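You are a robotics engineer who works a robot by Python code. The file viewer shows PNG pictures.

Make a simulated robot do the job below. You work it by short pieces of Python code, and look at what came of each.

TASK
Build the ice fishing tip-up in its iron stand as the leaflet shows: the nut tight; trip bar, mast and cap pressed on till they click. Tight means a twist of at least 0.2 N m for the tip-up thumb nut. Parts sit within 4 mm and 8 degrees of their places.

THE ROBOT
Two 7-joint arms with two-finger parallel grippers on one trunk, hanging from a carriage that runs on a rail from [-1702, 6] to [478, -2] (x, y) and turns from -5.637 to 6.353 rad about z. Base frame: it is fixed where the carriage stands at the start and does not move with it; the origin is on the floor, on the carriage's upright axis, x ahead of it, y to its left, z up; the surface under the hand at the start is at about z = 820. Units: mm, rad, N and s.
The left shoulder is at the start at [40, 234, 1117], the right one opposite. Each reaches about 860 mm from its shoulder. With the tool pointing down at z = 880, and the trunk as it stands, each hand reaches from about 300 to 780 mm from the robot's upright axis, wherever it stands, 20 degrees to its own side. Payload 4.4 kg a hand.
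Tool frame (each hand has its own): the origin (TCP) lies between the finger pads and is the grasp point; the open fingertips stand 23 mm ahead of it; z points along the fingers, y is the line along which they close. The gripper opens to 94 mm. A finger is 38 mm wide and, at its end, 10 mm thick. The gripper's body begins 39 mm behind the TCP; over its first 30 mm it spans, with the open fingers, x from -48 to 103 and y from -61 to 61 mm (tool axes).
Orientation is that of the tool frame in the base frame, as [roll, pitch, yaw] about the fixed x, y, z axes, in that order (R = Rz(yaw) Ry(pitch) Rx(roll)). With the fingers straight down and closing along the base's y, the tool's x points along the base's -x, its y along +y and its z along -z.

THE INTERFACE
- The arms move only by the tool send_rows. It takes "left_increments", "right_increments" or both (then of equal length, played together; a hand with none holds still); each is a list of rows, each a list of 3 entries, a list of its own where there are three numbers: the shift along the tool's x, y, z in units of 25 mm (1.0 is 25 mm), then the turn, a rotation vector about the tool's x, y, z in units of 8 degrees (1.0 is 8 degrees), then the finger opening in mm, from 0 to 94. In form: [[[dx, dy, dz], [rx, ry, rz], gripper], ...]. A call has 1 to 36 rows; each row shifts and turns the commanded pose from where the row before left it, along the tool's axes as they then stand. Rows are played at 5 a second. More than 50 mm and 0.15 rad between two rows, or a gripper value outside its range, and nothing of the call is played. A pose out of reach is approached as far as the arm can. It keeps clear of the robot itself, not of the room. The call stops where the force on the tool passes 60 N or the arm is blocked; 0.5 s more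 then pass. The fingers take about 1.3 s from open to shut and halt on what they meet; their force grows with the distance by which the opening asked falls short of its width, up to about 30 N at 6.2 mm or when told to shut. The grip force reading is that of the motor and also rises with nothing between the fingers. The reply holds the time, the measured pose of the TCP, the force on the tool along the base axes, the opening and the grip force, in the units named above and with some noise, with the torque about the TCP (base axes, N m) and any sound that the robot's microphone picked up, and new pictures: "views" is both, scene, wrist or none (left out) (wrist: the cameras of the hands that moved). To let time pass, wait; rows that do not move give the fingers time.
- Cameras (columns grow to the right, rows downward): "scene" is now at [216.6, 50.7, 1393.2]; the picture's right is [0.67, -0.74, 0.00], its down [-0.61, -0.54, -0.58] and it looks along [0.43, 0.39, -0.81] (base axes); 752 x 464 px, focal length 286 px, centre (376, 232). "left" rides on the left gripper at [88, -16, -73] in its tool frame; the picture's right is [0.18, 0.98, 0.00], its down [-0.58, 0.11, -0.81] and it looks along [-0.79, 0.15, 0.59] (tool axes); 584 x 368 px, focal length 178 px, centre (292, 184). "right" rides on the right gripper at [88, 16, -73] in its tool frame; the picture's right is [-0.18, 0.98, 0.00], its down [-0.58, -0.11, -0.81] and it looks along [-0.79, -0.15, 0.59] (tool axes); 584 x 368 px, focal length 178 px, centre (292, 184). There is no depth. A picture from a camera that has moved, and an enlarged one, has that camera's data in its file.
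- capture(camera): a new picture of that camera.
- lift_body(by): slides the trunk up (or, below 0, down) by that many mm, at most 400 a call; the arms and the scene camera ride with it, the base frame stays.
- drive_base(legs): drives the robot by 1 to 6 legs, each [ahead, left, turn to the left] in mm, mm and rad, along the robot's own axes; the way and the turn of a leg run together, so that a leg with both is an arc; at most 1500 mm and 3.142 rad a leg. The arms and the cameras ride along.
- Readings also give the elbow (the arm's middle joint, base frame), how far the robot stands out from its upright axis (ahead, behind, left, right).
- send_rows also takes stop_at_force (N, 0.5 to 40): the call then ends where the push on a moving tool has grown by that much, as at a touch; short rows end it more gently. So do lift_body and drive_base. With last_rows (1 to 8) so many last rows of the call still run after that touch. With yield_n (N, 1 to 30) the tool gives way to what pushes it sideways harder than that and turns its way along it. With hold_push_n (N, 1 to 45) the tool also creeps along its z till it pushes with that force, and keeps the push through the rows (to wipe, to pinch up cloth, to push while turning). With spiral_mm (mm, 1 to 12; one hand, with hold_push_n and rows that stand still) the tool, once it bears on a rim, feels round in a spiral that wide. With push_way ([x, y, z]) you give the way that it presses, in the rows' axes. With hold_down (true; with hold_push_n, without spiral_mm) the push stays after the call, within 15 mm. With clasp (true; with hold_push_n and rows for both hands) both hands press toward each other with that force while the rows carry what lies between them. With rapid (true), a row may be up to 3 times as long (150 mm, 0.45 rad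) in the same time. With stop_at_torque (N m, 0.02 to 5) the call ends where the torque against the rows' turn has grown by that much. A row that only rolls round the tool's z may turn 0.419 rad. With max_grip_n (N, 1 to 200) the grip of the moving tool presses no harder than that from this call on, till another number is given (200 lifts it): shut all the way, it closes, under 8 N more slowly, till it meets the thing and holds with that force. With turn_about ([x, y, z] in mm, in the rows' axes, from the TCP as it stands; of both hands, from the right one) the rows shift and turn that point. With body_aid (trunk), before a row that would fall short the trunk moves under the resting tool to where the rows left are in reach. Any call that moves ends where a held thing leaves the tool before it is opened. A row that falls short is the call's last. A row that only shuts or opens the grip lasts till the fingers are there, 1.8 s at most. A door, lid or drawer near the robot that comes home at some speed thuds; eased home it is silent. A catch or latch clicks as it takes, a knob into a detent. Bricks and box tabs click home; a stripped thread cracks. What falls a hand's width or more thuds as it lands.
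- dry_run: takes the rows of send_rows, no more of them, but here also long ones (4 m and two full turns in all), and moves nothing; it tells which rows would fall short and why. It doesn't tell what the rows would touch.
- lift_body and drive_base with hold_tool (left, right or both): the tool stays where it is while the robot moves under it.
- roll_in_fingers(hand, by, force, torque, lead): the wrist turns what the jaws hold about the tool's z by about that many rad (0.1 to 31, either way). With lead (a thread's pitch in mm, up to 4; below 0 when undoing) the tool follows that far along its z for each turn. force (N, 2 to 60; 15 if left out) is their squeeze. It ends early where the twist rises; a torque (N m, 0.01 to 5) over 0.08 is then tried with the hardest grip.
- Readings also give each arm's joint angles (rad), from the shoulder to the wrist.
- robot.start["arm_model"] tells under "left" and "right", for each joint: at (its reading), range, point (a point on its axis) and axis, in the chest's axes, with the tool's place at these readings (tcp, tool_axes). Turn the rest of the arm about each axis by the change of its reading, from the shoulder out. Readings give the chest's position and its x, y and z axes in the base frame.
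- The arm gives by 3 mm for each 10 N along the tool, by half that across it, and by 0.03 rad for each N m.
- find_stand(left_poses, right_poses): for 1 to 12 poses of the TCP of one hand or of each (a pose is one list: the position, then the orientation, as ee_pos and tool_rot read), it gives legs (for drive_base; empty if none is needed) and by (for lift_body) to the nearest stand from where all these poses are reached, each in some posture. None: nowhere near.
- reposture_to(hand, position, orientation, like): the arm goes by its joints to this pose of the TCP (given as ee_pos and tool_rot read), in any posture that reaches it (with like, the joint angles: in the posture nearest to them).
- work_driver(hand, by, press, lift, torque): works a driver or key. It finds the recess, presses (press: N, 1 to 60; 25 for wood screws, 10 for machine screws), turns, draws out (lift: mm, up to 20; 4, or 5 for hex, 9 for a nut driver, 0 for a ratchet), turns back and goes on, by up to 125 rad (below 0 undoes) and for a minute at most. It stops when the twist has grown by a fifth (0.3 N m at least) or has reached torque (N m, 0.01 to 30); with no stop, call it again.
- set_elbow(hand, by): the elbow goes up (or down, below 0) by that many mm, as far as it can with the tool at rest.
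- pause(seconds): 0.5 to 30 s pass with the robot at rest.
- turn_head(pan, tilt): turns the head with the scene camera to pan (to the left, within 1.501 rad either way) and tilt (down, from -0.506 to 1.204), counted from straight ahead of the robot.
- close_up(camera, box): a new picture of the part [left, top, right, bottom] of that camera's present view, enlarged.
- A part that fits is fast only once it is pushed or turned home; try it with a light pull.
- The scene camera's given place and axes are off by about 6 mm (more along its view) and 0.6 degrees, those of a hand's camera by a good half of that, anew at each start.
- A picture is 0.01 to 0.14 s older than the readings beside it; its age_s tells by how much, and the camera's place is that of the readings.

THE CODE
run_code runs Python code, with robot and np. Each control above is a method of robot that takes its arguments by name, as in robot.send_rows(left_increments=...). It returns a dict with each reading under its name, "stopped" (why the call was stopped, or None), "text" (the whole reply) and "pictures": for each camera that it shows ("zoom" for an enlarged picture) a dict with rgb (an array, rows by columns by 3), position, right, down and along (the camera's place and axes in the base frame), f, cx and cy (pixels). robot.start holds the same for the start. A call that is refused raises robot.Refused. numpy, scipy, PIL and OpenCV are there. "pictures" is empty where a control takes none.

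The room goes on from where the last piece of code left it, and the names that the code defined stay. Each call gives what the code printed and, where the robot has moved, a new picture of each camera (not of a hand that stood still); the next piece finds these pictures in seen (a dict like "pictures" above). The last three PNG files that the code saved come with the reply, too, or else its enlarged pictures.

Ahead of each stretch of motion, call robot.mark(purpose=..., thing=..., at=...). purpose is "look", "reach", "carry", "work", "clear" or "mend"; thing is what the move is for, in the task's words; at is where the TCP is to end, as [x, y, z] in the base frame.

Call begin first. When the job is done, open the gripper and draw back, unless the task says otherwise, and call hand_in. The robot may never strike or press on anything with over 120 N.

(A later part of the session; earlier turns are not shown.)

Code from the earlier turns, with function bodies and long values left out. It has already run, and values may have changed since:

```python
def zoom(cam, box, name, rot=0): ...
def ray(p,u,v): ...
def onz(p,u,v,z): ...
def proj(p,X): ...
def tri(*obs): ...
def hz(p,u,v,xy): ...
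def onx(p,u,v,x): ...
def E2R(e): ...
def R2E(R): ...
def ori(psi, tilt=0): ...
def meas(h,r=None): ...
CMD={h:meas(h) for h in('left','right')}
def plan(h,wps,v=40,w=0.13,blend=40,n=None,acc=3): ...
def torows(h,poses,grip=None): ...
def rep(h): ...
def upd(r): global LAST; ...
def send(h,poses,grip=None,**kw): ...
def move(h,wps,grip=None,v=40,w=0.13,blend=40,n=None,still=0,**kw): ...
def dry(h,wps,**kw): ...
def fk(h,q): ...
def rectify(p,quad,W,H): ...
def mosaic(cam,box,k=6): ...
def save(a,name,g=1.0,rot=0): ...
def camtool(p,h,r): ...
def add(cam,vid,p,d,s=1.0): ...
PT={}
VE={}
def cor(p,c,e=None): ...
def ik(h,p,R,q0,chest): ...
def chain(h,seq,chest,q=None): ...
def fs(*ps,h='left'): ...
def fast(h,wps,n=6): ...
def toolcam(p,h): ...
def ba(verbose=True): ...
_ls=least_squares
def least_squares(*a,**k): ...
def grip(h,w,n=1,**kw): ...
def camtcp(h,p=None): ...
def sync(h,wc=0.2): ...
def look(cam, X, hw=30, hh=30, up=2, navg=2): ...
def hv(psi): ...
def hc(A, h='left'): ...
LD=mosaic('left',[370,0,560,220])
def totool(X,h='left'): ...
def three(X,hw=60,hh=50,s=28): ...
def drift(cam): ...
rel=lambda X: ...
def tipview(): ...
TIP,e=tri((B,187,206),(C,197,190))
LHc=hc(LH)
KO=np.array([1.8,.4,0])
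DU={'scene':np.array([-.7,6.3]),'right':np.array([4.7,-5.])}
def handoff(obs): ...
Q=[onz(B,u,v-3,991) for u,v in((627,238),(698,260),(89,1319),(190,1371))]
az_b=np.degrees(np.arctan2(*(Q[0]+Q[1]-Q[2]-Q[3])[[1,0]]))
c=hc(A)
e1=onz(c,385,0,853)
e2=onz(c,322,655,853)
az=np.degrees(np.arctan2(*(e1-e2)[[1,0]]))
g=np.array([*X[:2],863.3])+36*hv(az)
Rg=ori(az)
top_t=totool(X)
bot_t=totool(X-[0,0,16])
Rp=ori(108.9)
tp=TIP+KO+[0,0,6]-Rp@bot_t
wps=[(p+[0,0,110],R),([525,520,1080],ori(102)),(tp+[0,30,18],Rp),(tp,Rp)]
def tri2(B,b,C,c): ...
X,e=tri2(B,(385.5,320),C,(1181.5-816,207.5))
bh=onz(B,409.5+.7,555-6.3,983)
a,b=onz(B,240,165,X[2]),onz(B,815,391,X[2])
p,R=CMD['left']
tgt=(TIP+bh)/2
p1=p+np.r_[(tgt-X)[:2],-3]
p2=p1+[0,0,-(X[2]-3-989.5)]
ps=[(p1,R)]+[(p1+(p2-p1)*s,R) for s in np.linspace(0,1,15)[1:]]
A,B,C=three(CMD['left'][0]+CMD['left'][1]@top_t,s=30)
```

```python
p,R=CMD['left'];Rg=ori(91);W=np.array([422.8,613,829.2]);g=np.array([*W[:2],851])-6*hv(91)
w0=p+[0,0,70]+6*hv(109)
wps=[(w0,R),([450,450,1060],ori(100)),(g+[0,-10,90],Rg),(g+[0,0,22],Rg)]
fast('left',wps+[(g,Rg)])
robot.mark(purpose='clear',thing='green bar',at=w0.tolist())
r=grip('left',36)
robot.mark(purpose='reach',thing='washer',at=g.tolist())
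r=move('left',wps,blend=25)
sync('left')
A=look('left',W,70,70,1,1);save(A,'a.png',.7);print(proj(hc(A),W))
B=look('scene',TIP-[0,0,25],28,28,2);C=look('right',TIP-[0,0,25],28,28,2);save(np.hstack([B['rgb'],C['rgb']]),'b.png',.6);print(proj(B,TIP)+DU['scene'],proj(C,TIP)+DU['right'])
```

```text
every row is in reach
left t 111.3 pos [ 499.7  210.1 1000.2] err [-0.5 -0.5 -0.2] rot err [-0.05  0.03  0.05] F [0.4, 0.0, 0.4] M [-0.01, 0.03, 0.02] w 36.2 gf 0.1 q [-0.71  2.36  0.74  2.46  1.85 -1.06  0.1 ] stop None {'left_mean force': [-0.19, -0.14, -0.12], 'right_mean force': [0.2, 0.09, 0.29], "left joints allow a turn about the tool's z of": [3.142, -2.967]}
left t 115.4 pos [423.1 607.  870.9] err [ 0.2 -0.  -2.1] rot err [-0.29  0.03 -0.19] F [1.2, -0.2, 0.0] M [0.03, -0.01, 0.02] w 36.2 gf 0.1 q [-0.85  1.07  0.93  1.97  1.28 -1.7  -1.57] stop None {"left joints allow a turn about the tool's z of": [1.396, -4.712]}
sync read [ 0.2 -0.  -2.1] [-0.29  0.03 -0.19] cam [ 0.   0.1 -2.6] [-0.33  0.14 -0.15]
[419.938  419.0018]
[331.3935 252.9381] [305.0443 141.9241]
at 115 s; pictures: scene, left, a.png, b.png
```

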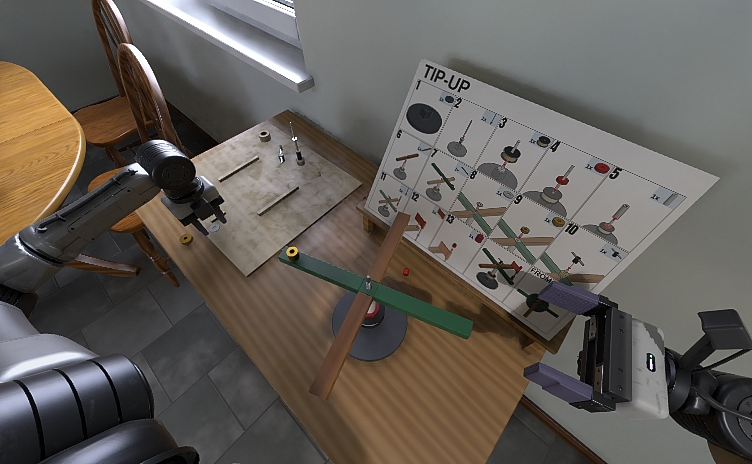

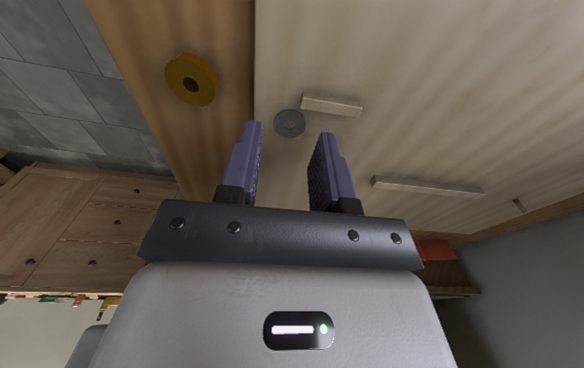

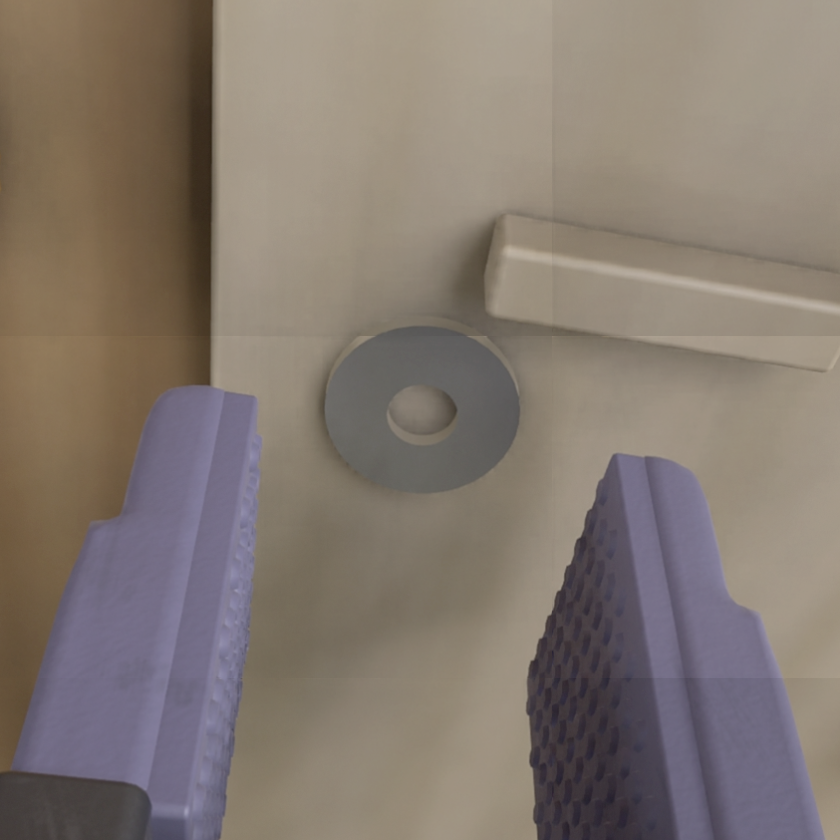

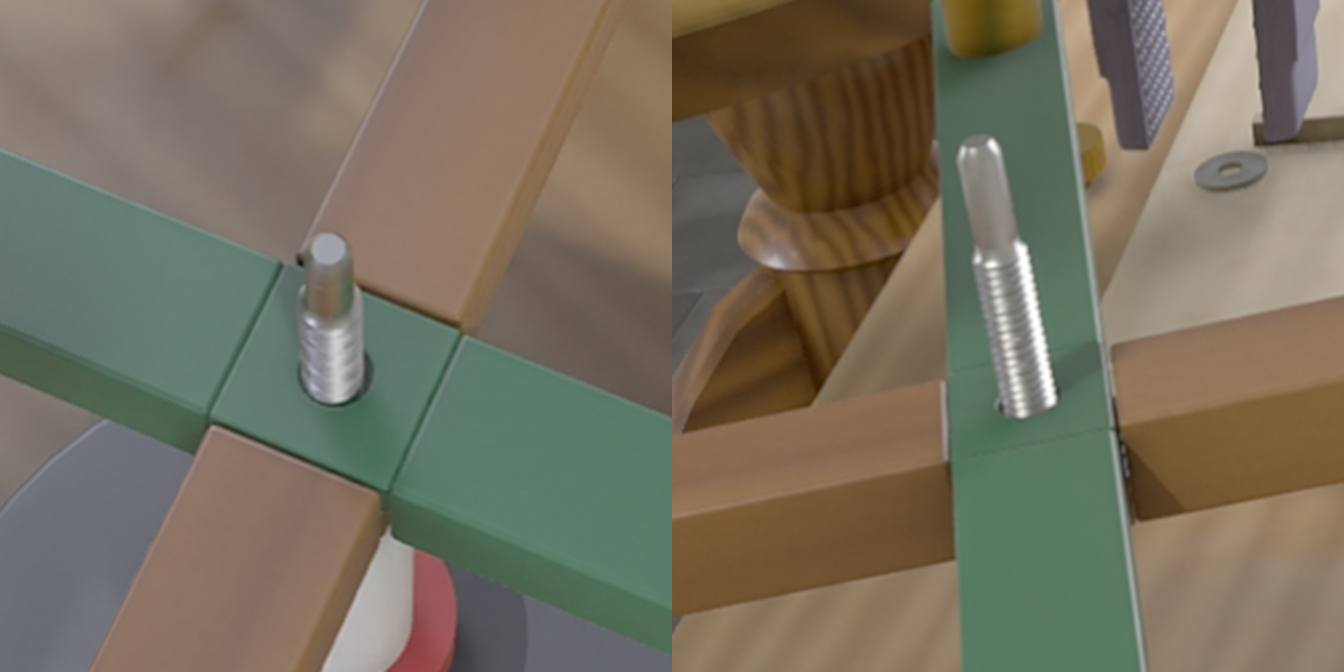

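```python
TIP,e=tri2(B,(329,249),C,(305.5,141));print(TIP,e)
c=hc(A);X=onz(c,422,415,829.2);print(X,onz(c,487,315,835))
LN=look('left',PT['nut'],40,40,1,1);LNc=hc(LN)
g=np.array([*X[:2],849])-6*hv(91)
r=move('left',[(g+[0,0,12],Rg),(g,Rg)],v=4,blend=2,stop_at_force=3)
```

```text
[ 509.6353  177.0886 1025.6074] [0.1, 0.1]
[422.9442 613.6242 829.2   ] [426.8017 631.5549 835.    ]
left t 117.9 pos [422.8 606.7 851.4] err [-0.2 -0.9  2.4] rot err [ 0.01 -0.43 -0.01] F [0.0, 0.4, 0.1] M [0.0, 0.0, -0.01] w 36.2 gf 0.1 q [-0.85  1.06  0.87  1.96  1.25 -1.65 -1.58] stop stopped in row 9 (left hand): the force on the tool changed by as much as was asked; the commanded pose now lies on the row's line, as far along as the tool got {"left joints allow a turn about the tool's z of": [1.396, -4.712], 'stopped in row 9 (left hand)': "the force on the tool changed by as much as was asked; the commanded pose now lies on the row's line, as far along as the tool got"}
at 118 s; pictures: scene, left, 587_zoom.png, 588_zoom.png
```

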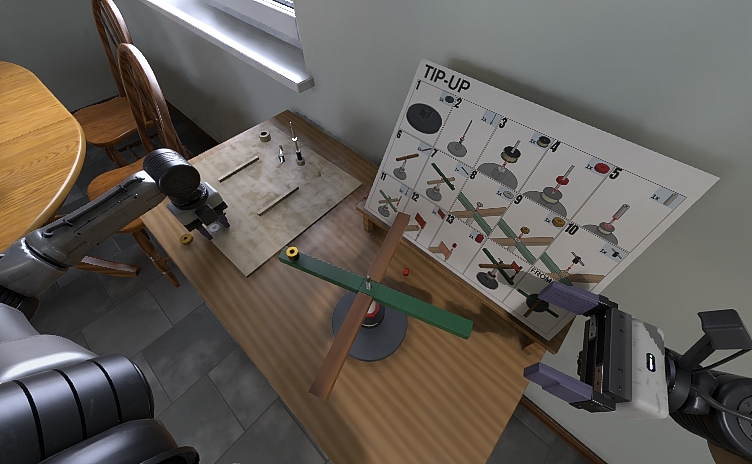

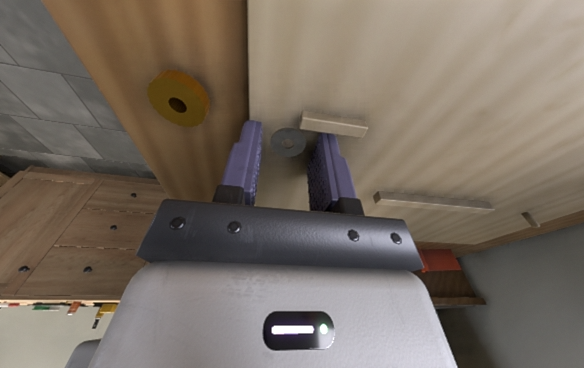

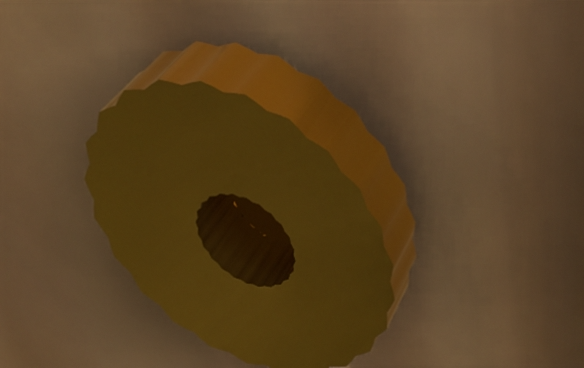

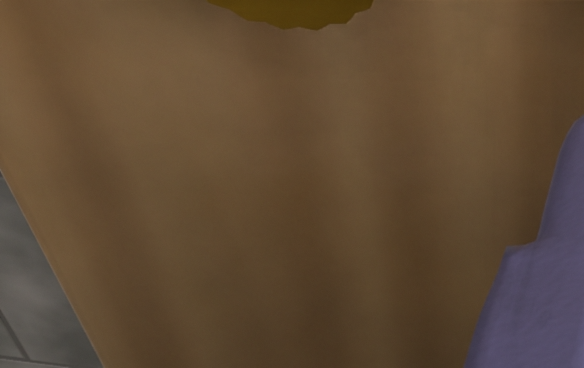

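```python
r=send('left',[CMD['left']]*3,lambda i,n:36 if i<1 else 0,hold_push_n=2)
sync('left',0)
A=look('left',X,50,40,1.5,1);save(A,'a.png',.6);print(proj(hc(A),X))
```

```text
left t 119.6 pos [423.2 606.7 851.3] err [ 0.4  0.  -0.1] rot err [-0.    0.11  0.23] F [-0.1, -0.1, 3.1] M [-0.01, 0.07, 0.01] w 21.7 gf 30.2 q [-0.85  1.06  0.87  1.96  1.25 -1.65 -1.57] stop None {'left_mean force': [-0.74, -0.33, 1.86], 'right_mean force': [0.05, 0.1, 0.03], "left joints allow a turn about the tool's z of": [1.396, -4.712]}
sync read [0. 0. 0.] [0. 0. 0.] cam [ 0.   1.3 -0.7] [ 0.13 -0.01 -0.04]
[454.541  347.7691]
at 120 s; pictures: scene, left, a.png
```

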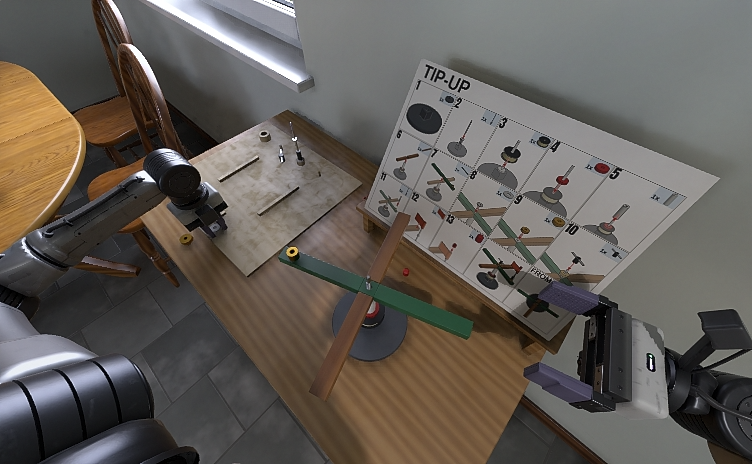

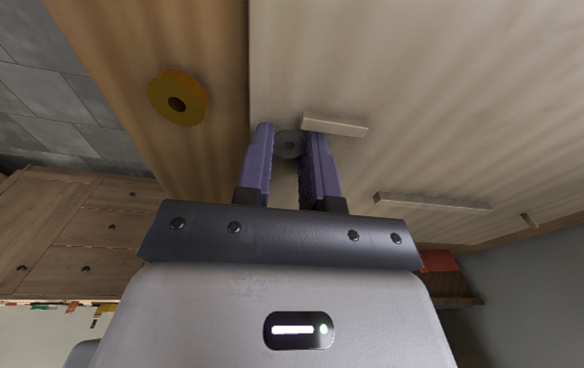

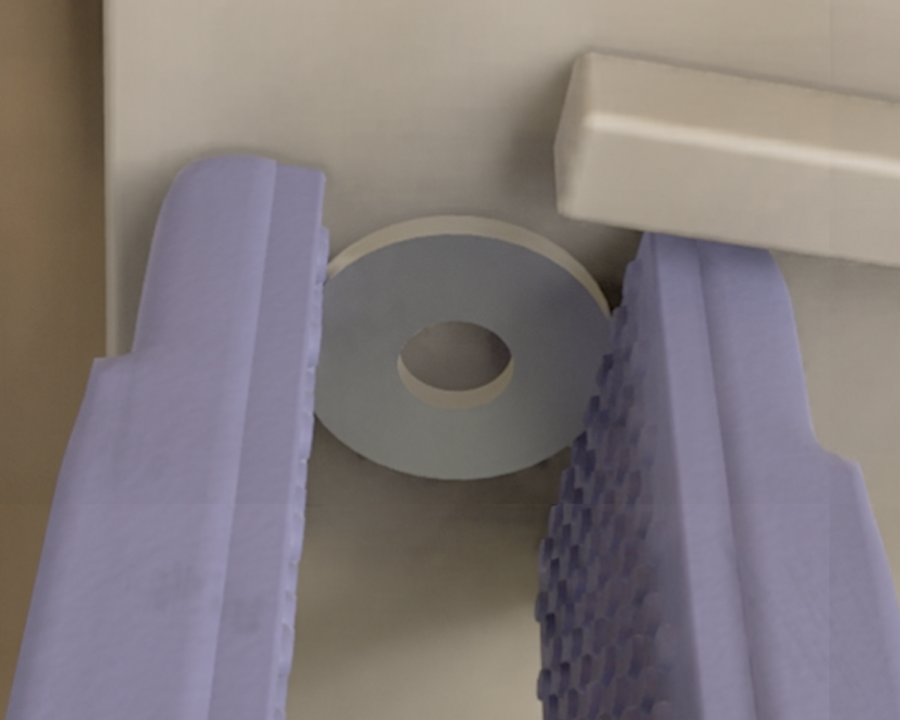

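```python
X=onz(hc(A),456,365,829.2);top_t=totool(X);bot_t=totool(X-[0,0,2]);p,R=CMD['left'];print(top_t)
LN2=look('left',PT['nut'],40,40,1,1);LN2c=hc(LN2)
Rp=ori(108);tp=TIP+[1.4,0,0]+[0,0,6]-Rp@bot_t
robot.mark(purpose='carry',thing='washer',at=tp.tolist())
wps=[(p+[0,0,90],R),([450,460,1075],ori(100)),(tp+[0,40,20],Rp),(tp,Rp)];fast('left',wps)
r=move('left',wps)
sync('left')
A,B,C=three(TIP+[0,0,0],s=24)
print(proj(hc(A),CMD['left'][0]+CMD['left'][1]@top_t),proj(hc(A),TIP),proj(B,TIP)+DU['scene'],proj(C,TIP)+DU['right'])
```

```text
[ 4.5826  0.1297 21.7567]
every row is in reach
left t 123.6 pos [ 512.7  172.7 1054.4] err [ 0.4  0.  -1. ] rot err [ 0.06 -0.01 -0.05] F [-0.7, 0.8, 0.8] M [0.0, 0.0, 0.02] w 21.7 gf 29.2 q [-0.87  2.35  1.13  2.37  1.97 -1.31  0.15] stop None {"left joints allow a turn about the tool's z of": [3.142, -2.967]}
sync read [ 0.4  0.  -1. ] [ 0.06 -0.01 -0.05] cam [ 0.3 -0.1 -2.1] [ 0.15 -0.06 -0.08]
[369.9953 339.334 ] [357.6693 295.4035] [292.7722 298.1515] [294.5249 284.27  ]
at 124 s; pictures: scene, left, a.png, b.png
```

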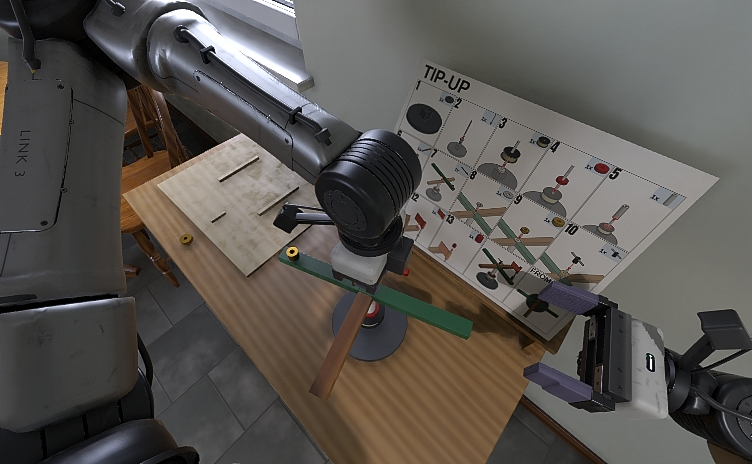

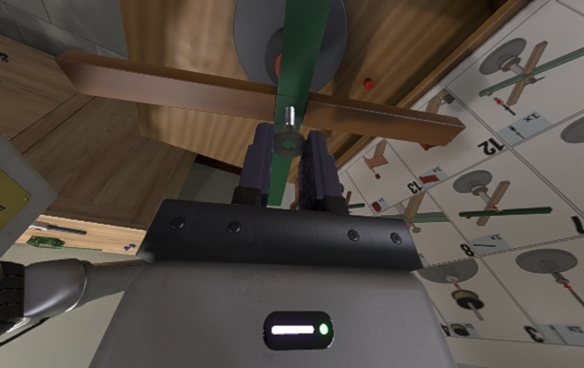

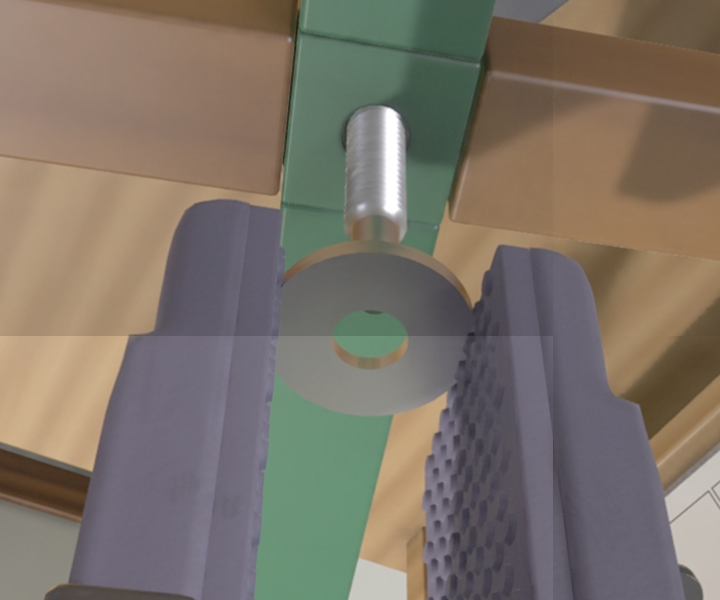

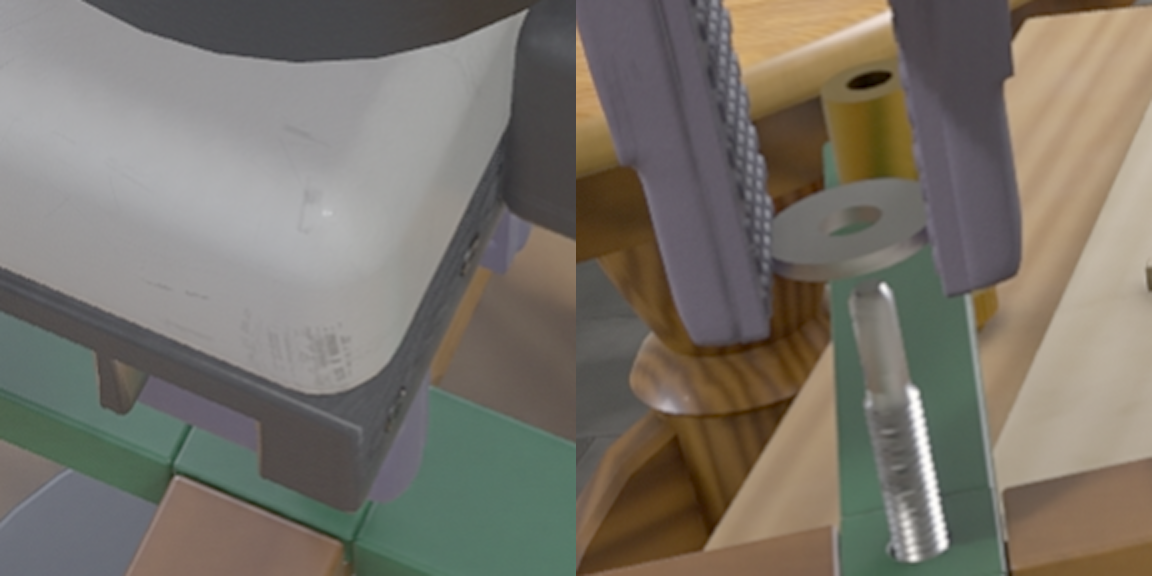

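```python
def reloff(A,tip_uv,C,duv,Xt,T=None):
    T=TIP if T is None else T
    p,R=CMD['left'];c=hc(A);H=p+R@Xt
    f=lambda d:np.r_[proj(c,H-d)-tip_uv,proj(C,T+d)-proj(C,T)-duv]
    s=_ls(f,np.zeros(3));print('res',s.fun.round(1));return s.x
d=reloff(A,(373.5,303),C,(-19.5,-66.5),top_t);print(d)
assert np.abs(d[:2]).max()<3
p,R=CMD['left']
p1=p+np.r_[-d[:2],-1];p2=p1+[0,0,-(TIP[2]+d[2]-1-992.5)]
robot.mark(purpose='carry',thing='washer',at=p2.tolist())
ps=[(p1,R)]+[(p1+(p2-p1)*s,R) for s in np.linspace(0,1,13)[1:]]
r=send('left',ps,stop_at_force=3)
sync('left',0)
A,B,C=three(CMD['left'][0]+CMD['left'][1]@top_t,s=24)
save(np.hstack([LN['rgb'],LN2['rgb']]),'c.png',.6)
```

```text
res [ 1.   0.1  1.  -0.3]
[-1.0217  0.9061  7.9179]
left t 126.6 pos [ 512.5  173.1 1013.3] err [-1.1  1.4  0.2] rot err [-0.13 -0.02  0.12] F [0.5, -0.8, -0.1] M [0.0, 0.03, -0.02] w 21.7 gf 29.9 q [-0.94  2.37  1.07  2.4   1.86 -1.24  0.2 ] stop None {"left joints allow a turn about the tool's z of": [3.142, -2.793]}
sync read [-1.1  1.4  0.2] [-0.13 -0.02  0.12] cam [ 0.6 -0.6  0.8] [-0.05  0.05  0.02]
at 127 s; pictures: scene, left, a.png, b.png, c.png
```

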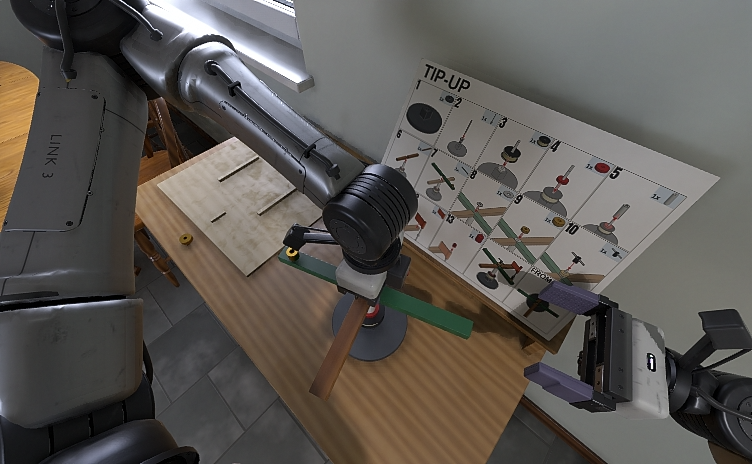

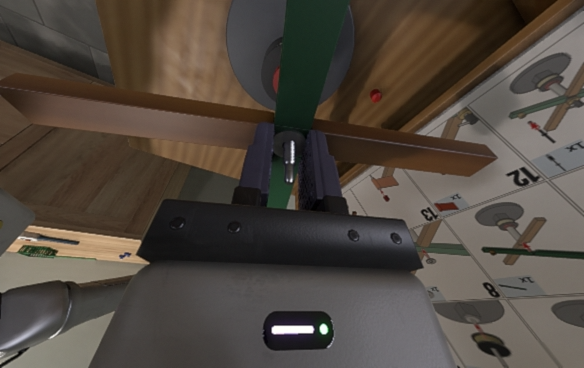

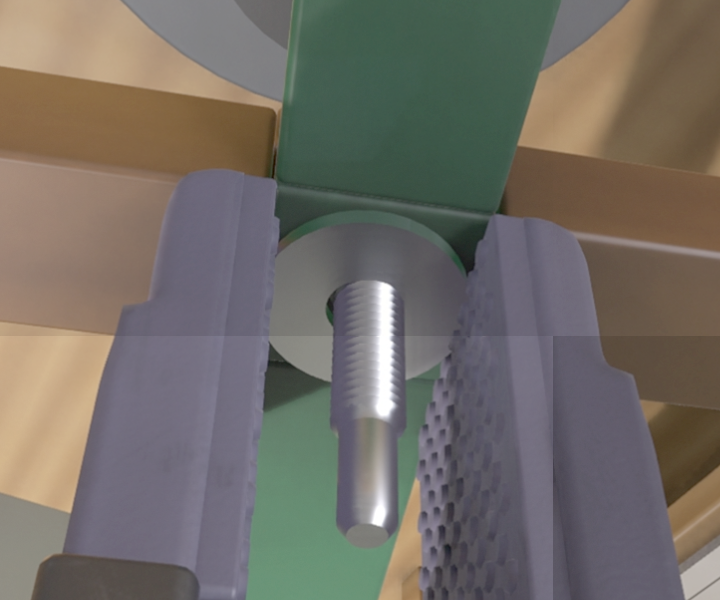

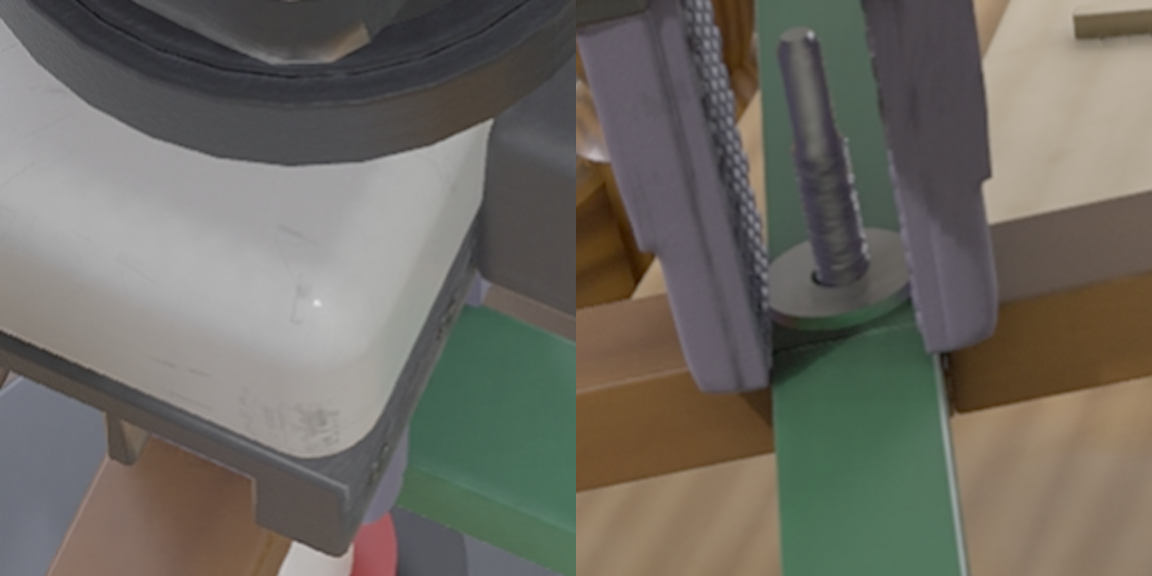

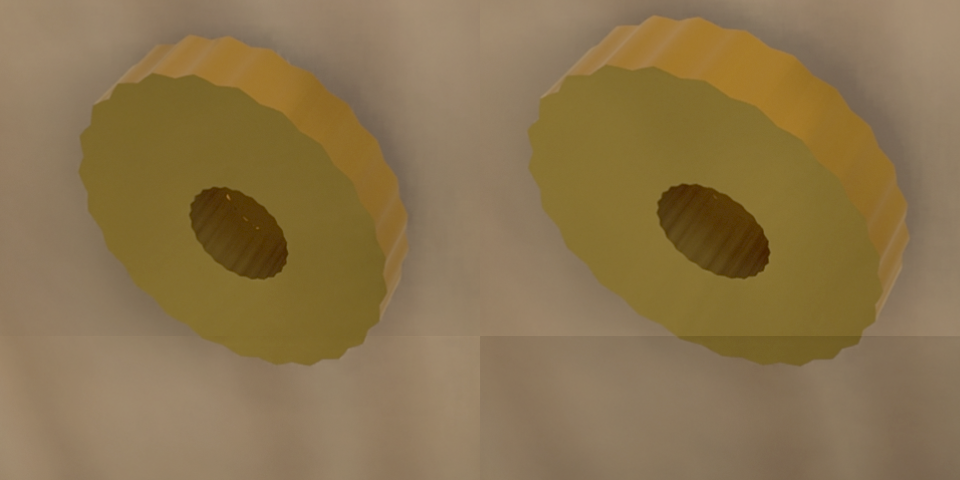

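```python
N,e=tri((LNc,238.5,233),(LN2c,713.5-480,231),(LHc,709,419.5),(cor(LD,'left',VE['l3']),499,1199));print(N,e)
p,R=CMD['left'];Rg=ori(95);g=np.array([*N[:2],847.5])
w0=p+[0,0,70]
wps=[(w0,R),([420,450,1070],ori(100)),(g+[0,-10,90],Rg),(g+[0,0,28],Rg)]
fast('left',wps+[(g,Rg)])
robot.mark(purpose='clear',thing='washer',at=w0.tolist())
r=grip('left',38)
robot.mark(purpose='reach',thing='thumb nut',at=g.tolist())
r=move('left',wps,blend=22)
sync('left')
A=look('left',N,60,50,1,1);save(A,'a.png',.7);print(proj(hc(A),N))
B=look('scene',TIP-[0,0,20],22,22,2);C=look('right',TIP-[0,0,20],22,22,2);save(np.hstack([B['rgb'],C['rgb']]),'b.png',.6);print(proj(B,TIP)+DU['scene'],proj(C,TIP)+DU['right'])
```

```text
[359.6787 631.8227 833.0333] [0.4, 0.4, 0.2, 0.3]
every row is in reach
left t 127.4 pos [ 512.5  173.1 1013.2] err [-0.9  1.  -0.4] rot err [-0.04 -0.04  0.05] F [-1.1, 0.4, 0.4] M [-0.04, -0.02, 0.0] w 38.3 gf 0.0 q [-0.94  2.37  1.07  2.4   1.86 -1.24  0.2 ] stop None {'left_mean force': [-0.11, 0.21, 0.15], 'right_mean force': [0.14, 0.0, -0.17], "left joints allow a turn about the tool's z of": [3.142, -2.793]}
left t 132.0 pos [360.9 631.3 875.5] err [ 1.2 -0.5  0. ] rot err [-0.17  0.02 -0.06] F [0.2, -0.1, -0.2] M [0.01, -0.02, -0.02] w 38.3 gf 0.0 q [-0.96  0.92  1.1   2.    1.26 -1.75 -1.65] stop None {"left joints allow a turn about the tool's z of": [1.396, -4.712]}
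sync read [ 1.2 -0.5  0. ] [-0.17  0.02 -0.06] cam [ 1.7 -0.9  0. ] [-0.15  0.03  0.02]
[362.9168 300.0034]
[256.7722 202.1515] [234.5249 104.27  ]
at 132 s; pictures: scene, left, a.png, b.png
```

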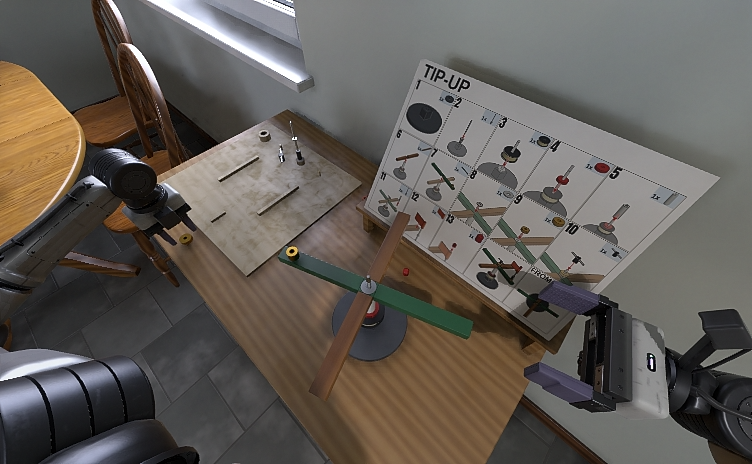

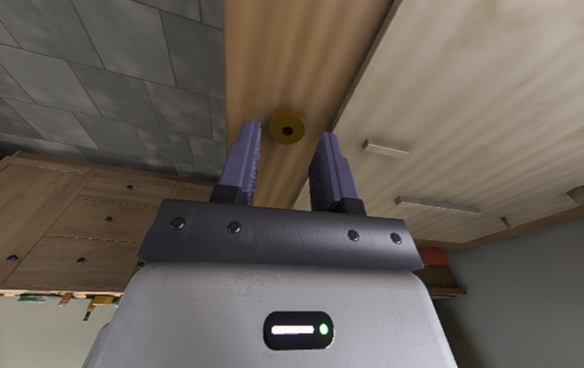

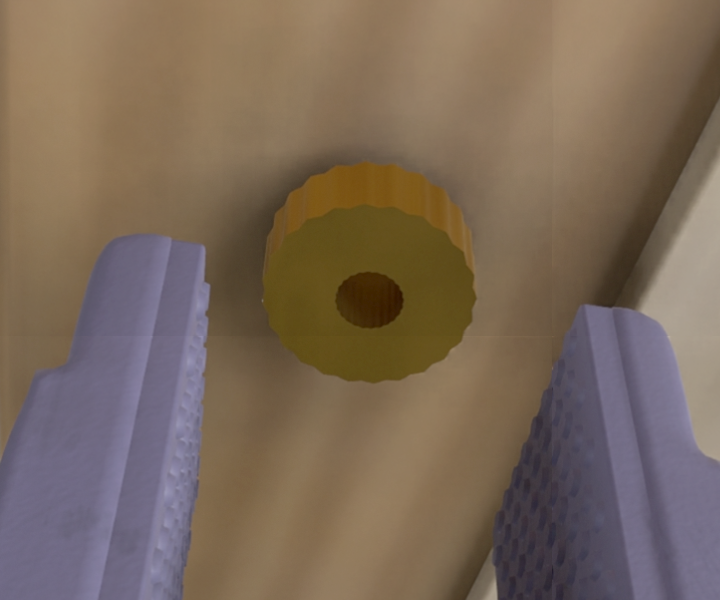

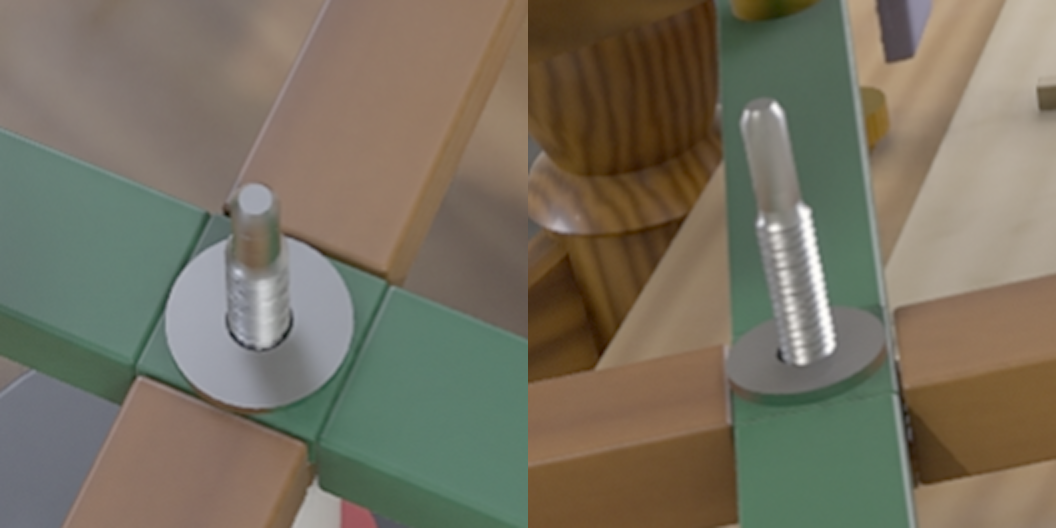

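```python
TIP,e=tri2(B,(255,200),C,(761.5-528,104));print(TIP,e)
c=hc(A);X=onz(c,369.5,300,833);print(X)
g=np.array([*X[:2],847])
r=move('left',[(g+[0,0,16],Rg),(g,Rg)],v=14,blend=4)
r=grip('left',0,1);sync('left',0)
A=look('left',X,50,40,1.5,1);save(A,'a.png',.6);print(proj(hc(A),X))
```

```text
[ 509.5625  177.3479 1025.6245] [0.1, 0.1]
[360.5041 632.024  833.    ]
left t 133.3 pos [361.  632.7 847.3] err [0.5 0.7 0.3] rot err [-0.18  0.13 -0.06] F [-0.4, 0.5, -0.1] M [-0.01, 0.02, -0.02] w 38.3 gf 0.1 q [-0.95  0.91  1.03  1.97  1.23 -1.69 -1.66] stop None {"left joints allow a turn about the tool's z of": [1.396, -4.712]}
left t 134.3 pos [361.  632.7 847.3] err [0.5 0.7 0.3] rot err [-0.18  0.13 -0.06] F [1.5, 1.5, 0.3] M [-0.01, 0.01, 0.01] w 25.4 gf 29.5 q [-0.95  0.91  1.03  1.97  1.23 -1.69 -1.66] stop None {'left_mean force': [0.1, -0.13, 0.05], 'right_mean force': [0.15, 0.05, 0.02], "left joints allow a turn about the tool's z of": [1.396, -4.712]}
sync read [0.5 0.7 0.3] [-0.18  0.13 -0.06] cam [-1.2 -0.1  2.7] [-0.18  0.08 -0.01]
[438.7767 369.0922]
at 134 s; pictures: scene, left, a.png
```

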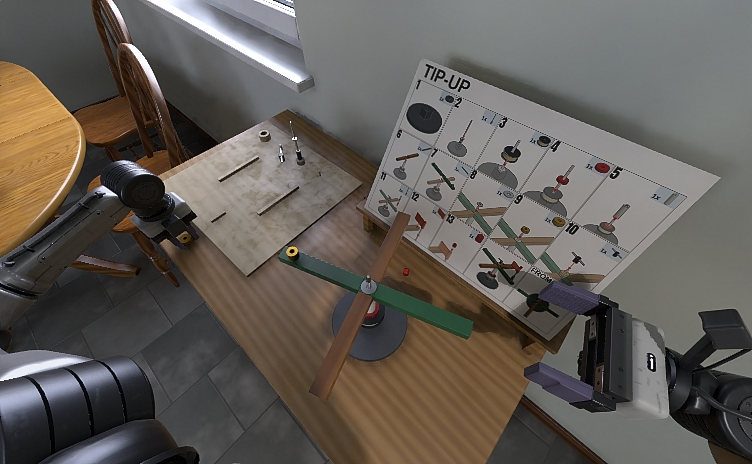

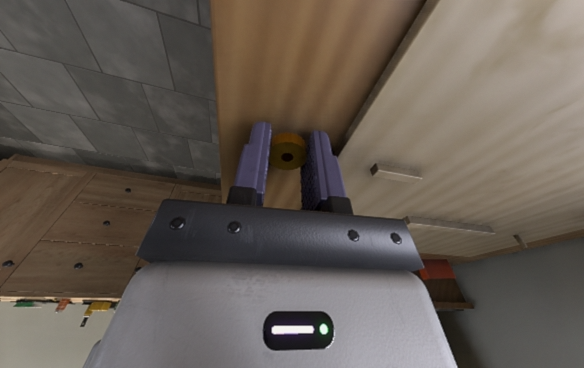

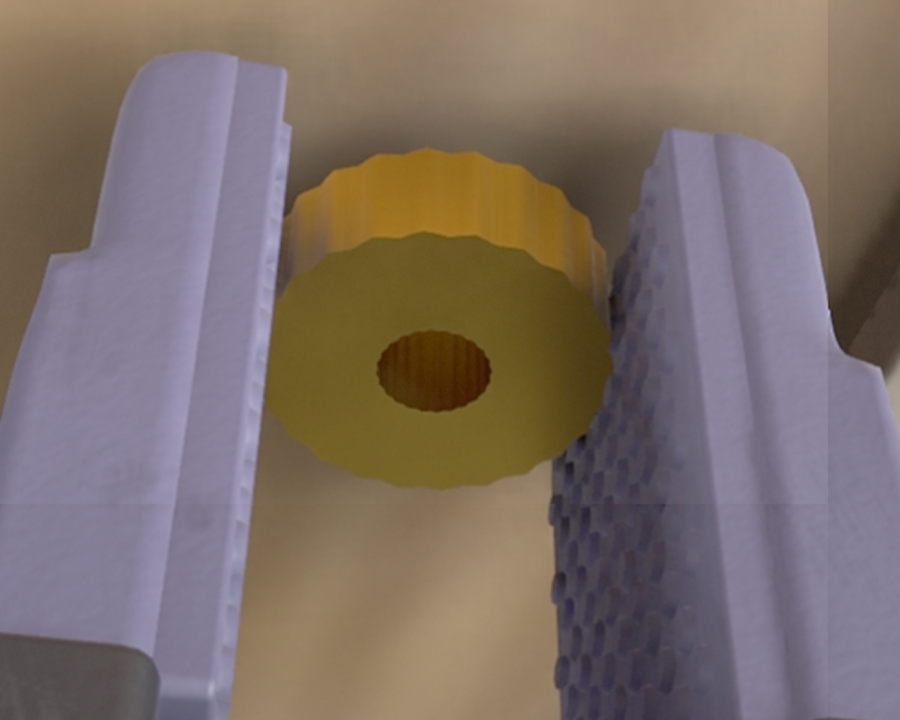

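```python
X=onz(hc(A),434,371,833.4);top_t=totool(X);bot_t=totool(X-[0,0,14]);p,R=CMD['left'];print(top_t)
Rp=ori(108);tp=TIP+[1.8,-.4,0]+[0,0,8]-Rp@bot_t
robot.mark(purpose='carry',thing='thumb nut',at=tp.tolist())
wps=[(p+[0,0,90],R),([430,460,1075],ori(102)),(tp+[-8,40,20],Rp),(tp,Rp)];fast('left',wps)
r=move('left',wps)
sync('left')
A,B,C=three(TIP+[0,0,3],s=26)
print(proj(hc(A),CMD['left'][0]+CMD['left'][1]@top_t),proj(hc(A),TIP),proj(B,TIP)+DU['scene'],proj(C,TIP)+DU['right'])
```

```text
[-0.1455 -0.0234 15.1182]
every row is in reach
left t 138.5 pos [ 510.6  175.7 1058.7] err [-0.7 -1.3 -4. ] rot err [ 0.55 -0.04  0.  ] F [-0.5, 0.3, 0.4] M [0.0, 0.0, -0.03] w 25.4 gf 30.1 q [-0.86  2.34  1.14  2.37  1.99 -1.33  0.15] stop None {"left joints allow a turn about the tool's z of": [3.142, -2.967]}
sync read [-0.7 -1.3 -4. ] [ 0.55 -0.04  0.  ] cam [-0.8 -2.2 -4.4] [ 0.55  0.14 -0.14]
[355.3287 403.3338] [354.904  284.2659] [314.7686 333.1734] [318.5391 331.2553]
at 138 s; pictures: scene, left, a.png, b.png
```

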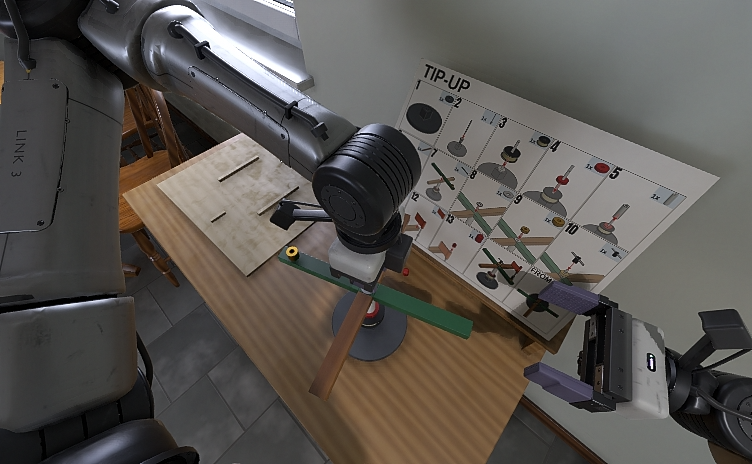

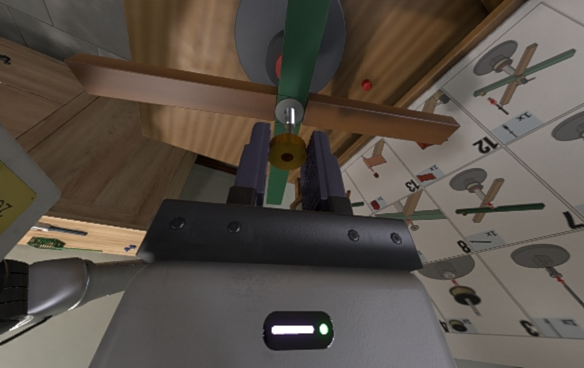

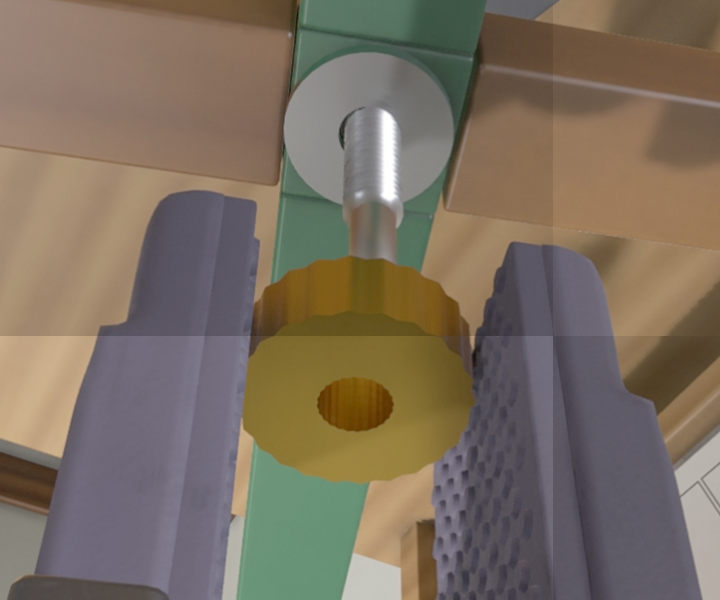

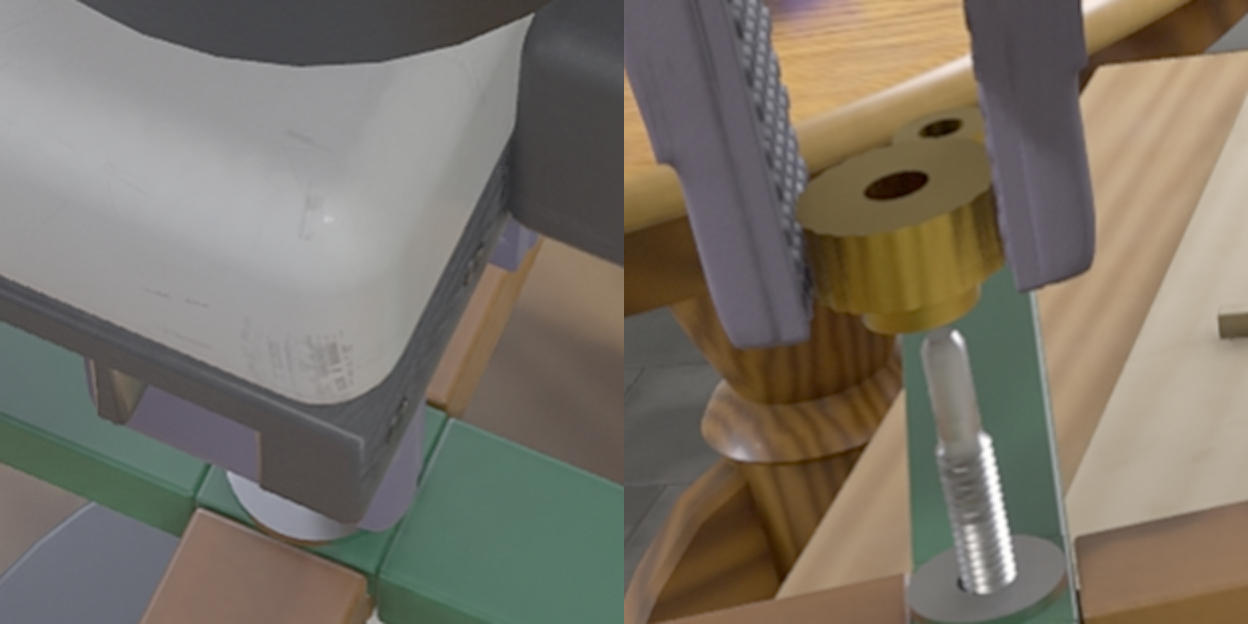

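```python
Bp=look('scene',TIP-[0,0,20],22,22,2,1);Cp=look('right',TIP-[0,0,20],22,22,2,1)
ob=np.array([255,200])-(proj(Bp,TIP)+DU['scene']);oc=np.array([233.5,104])-(proj(Cp,TIP)+DU['right']);print(ob,oc)
WC,e=tri2(Bp,np.array([260,321])-ob,Cp,np.array([278,351])-oc);print('washer',WC,e,WC-TIP)
d=reloff(A,(369,132.5),C,(272.5-363,185-577),top_t,WC)+WC-TIP;print(d)
p,R=CMD['left'];print('kin',p+R@top_t-TIP, 'tilt',np.degrees(R[:2,2]))
print(proj(hc(A),p+R@top_t-d-[0,0,15]),proj(hc(A),p+R@top_t-d-[0,0,5]))
```

```text
[-11.7686  -1.1734] [-1.0391  0.7447]
washer [509.0821 176.779  992.0795] [0.2, 0.2] [ -0.4804  -0.5689 -33.545 ]
res [-0.4 -0.  -0.4  0.1]
[-0.7488 -3.052  18.7776]
kin [ 1.1649 -1.751  18.6221] tilt [-0.0396  0.443 ]
[373.457 208.937] [373.4846 256.4744]
at 138 s; pictures: 672_zoom.png, 674_zoom.png
```

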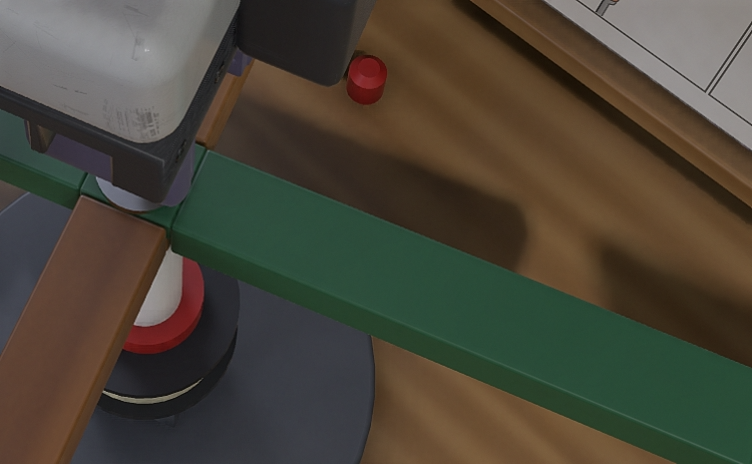

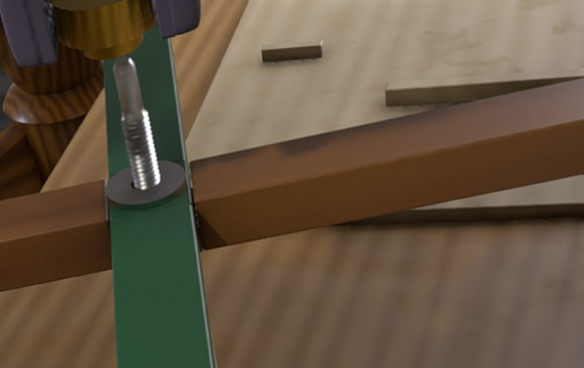

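```python
R=ori(108);p1=p+[.75,3.1,-.5];p2=p1+[0,0,-30]
robot.mark(purpose='carry',thing='thumb nut',at=(p1-[0,0,20]).tolist())
ps=[(p1,R)]+[(p1+(p2-p1)*s,R) for s in np.linspace(0,1,13)[1:]]
r=send('left',ps,stop_at_force=4)
sync('left',0)
A,B,C=three(CMD['left'][0]+CMD['left'][1]@top_t,s=24)
```

```text
left t 141.4 pos [ 511.5  179.3 1028.8] err [ 0.   0.6 -0.1] rot err [ 0.1  -0.3  -0.17] F [0.4, -0.5, -0.2] M [-0.05, -0.03, 0.01] w 25.4 gf 30.3 q [-0.91  2.34  1.08  2.4   1.9  -1.27  0.17] stop None {"left joints allow a turn about the tool's z of": [3.142, -2.967]}
sync read [ 0.   0.6 -0.1] [ 0.1  -0.3  -0.17] cam [-0.1 -1.1 -1.2] [ 0.14 -0.27 -0.12]
at 141 s; pictures: scene, left, a.png, b.png
```

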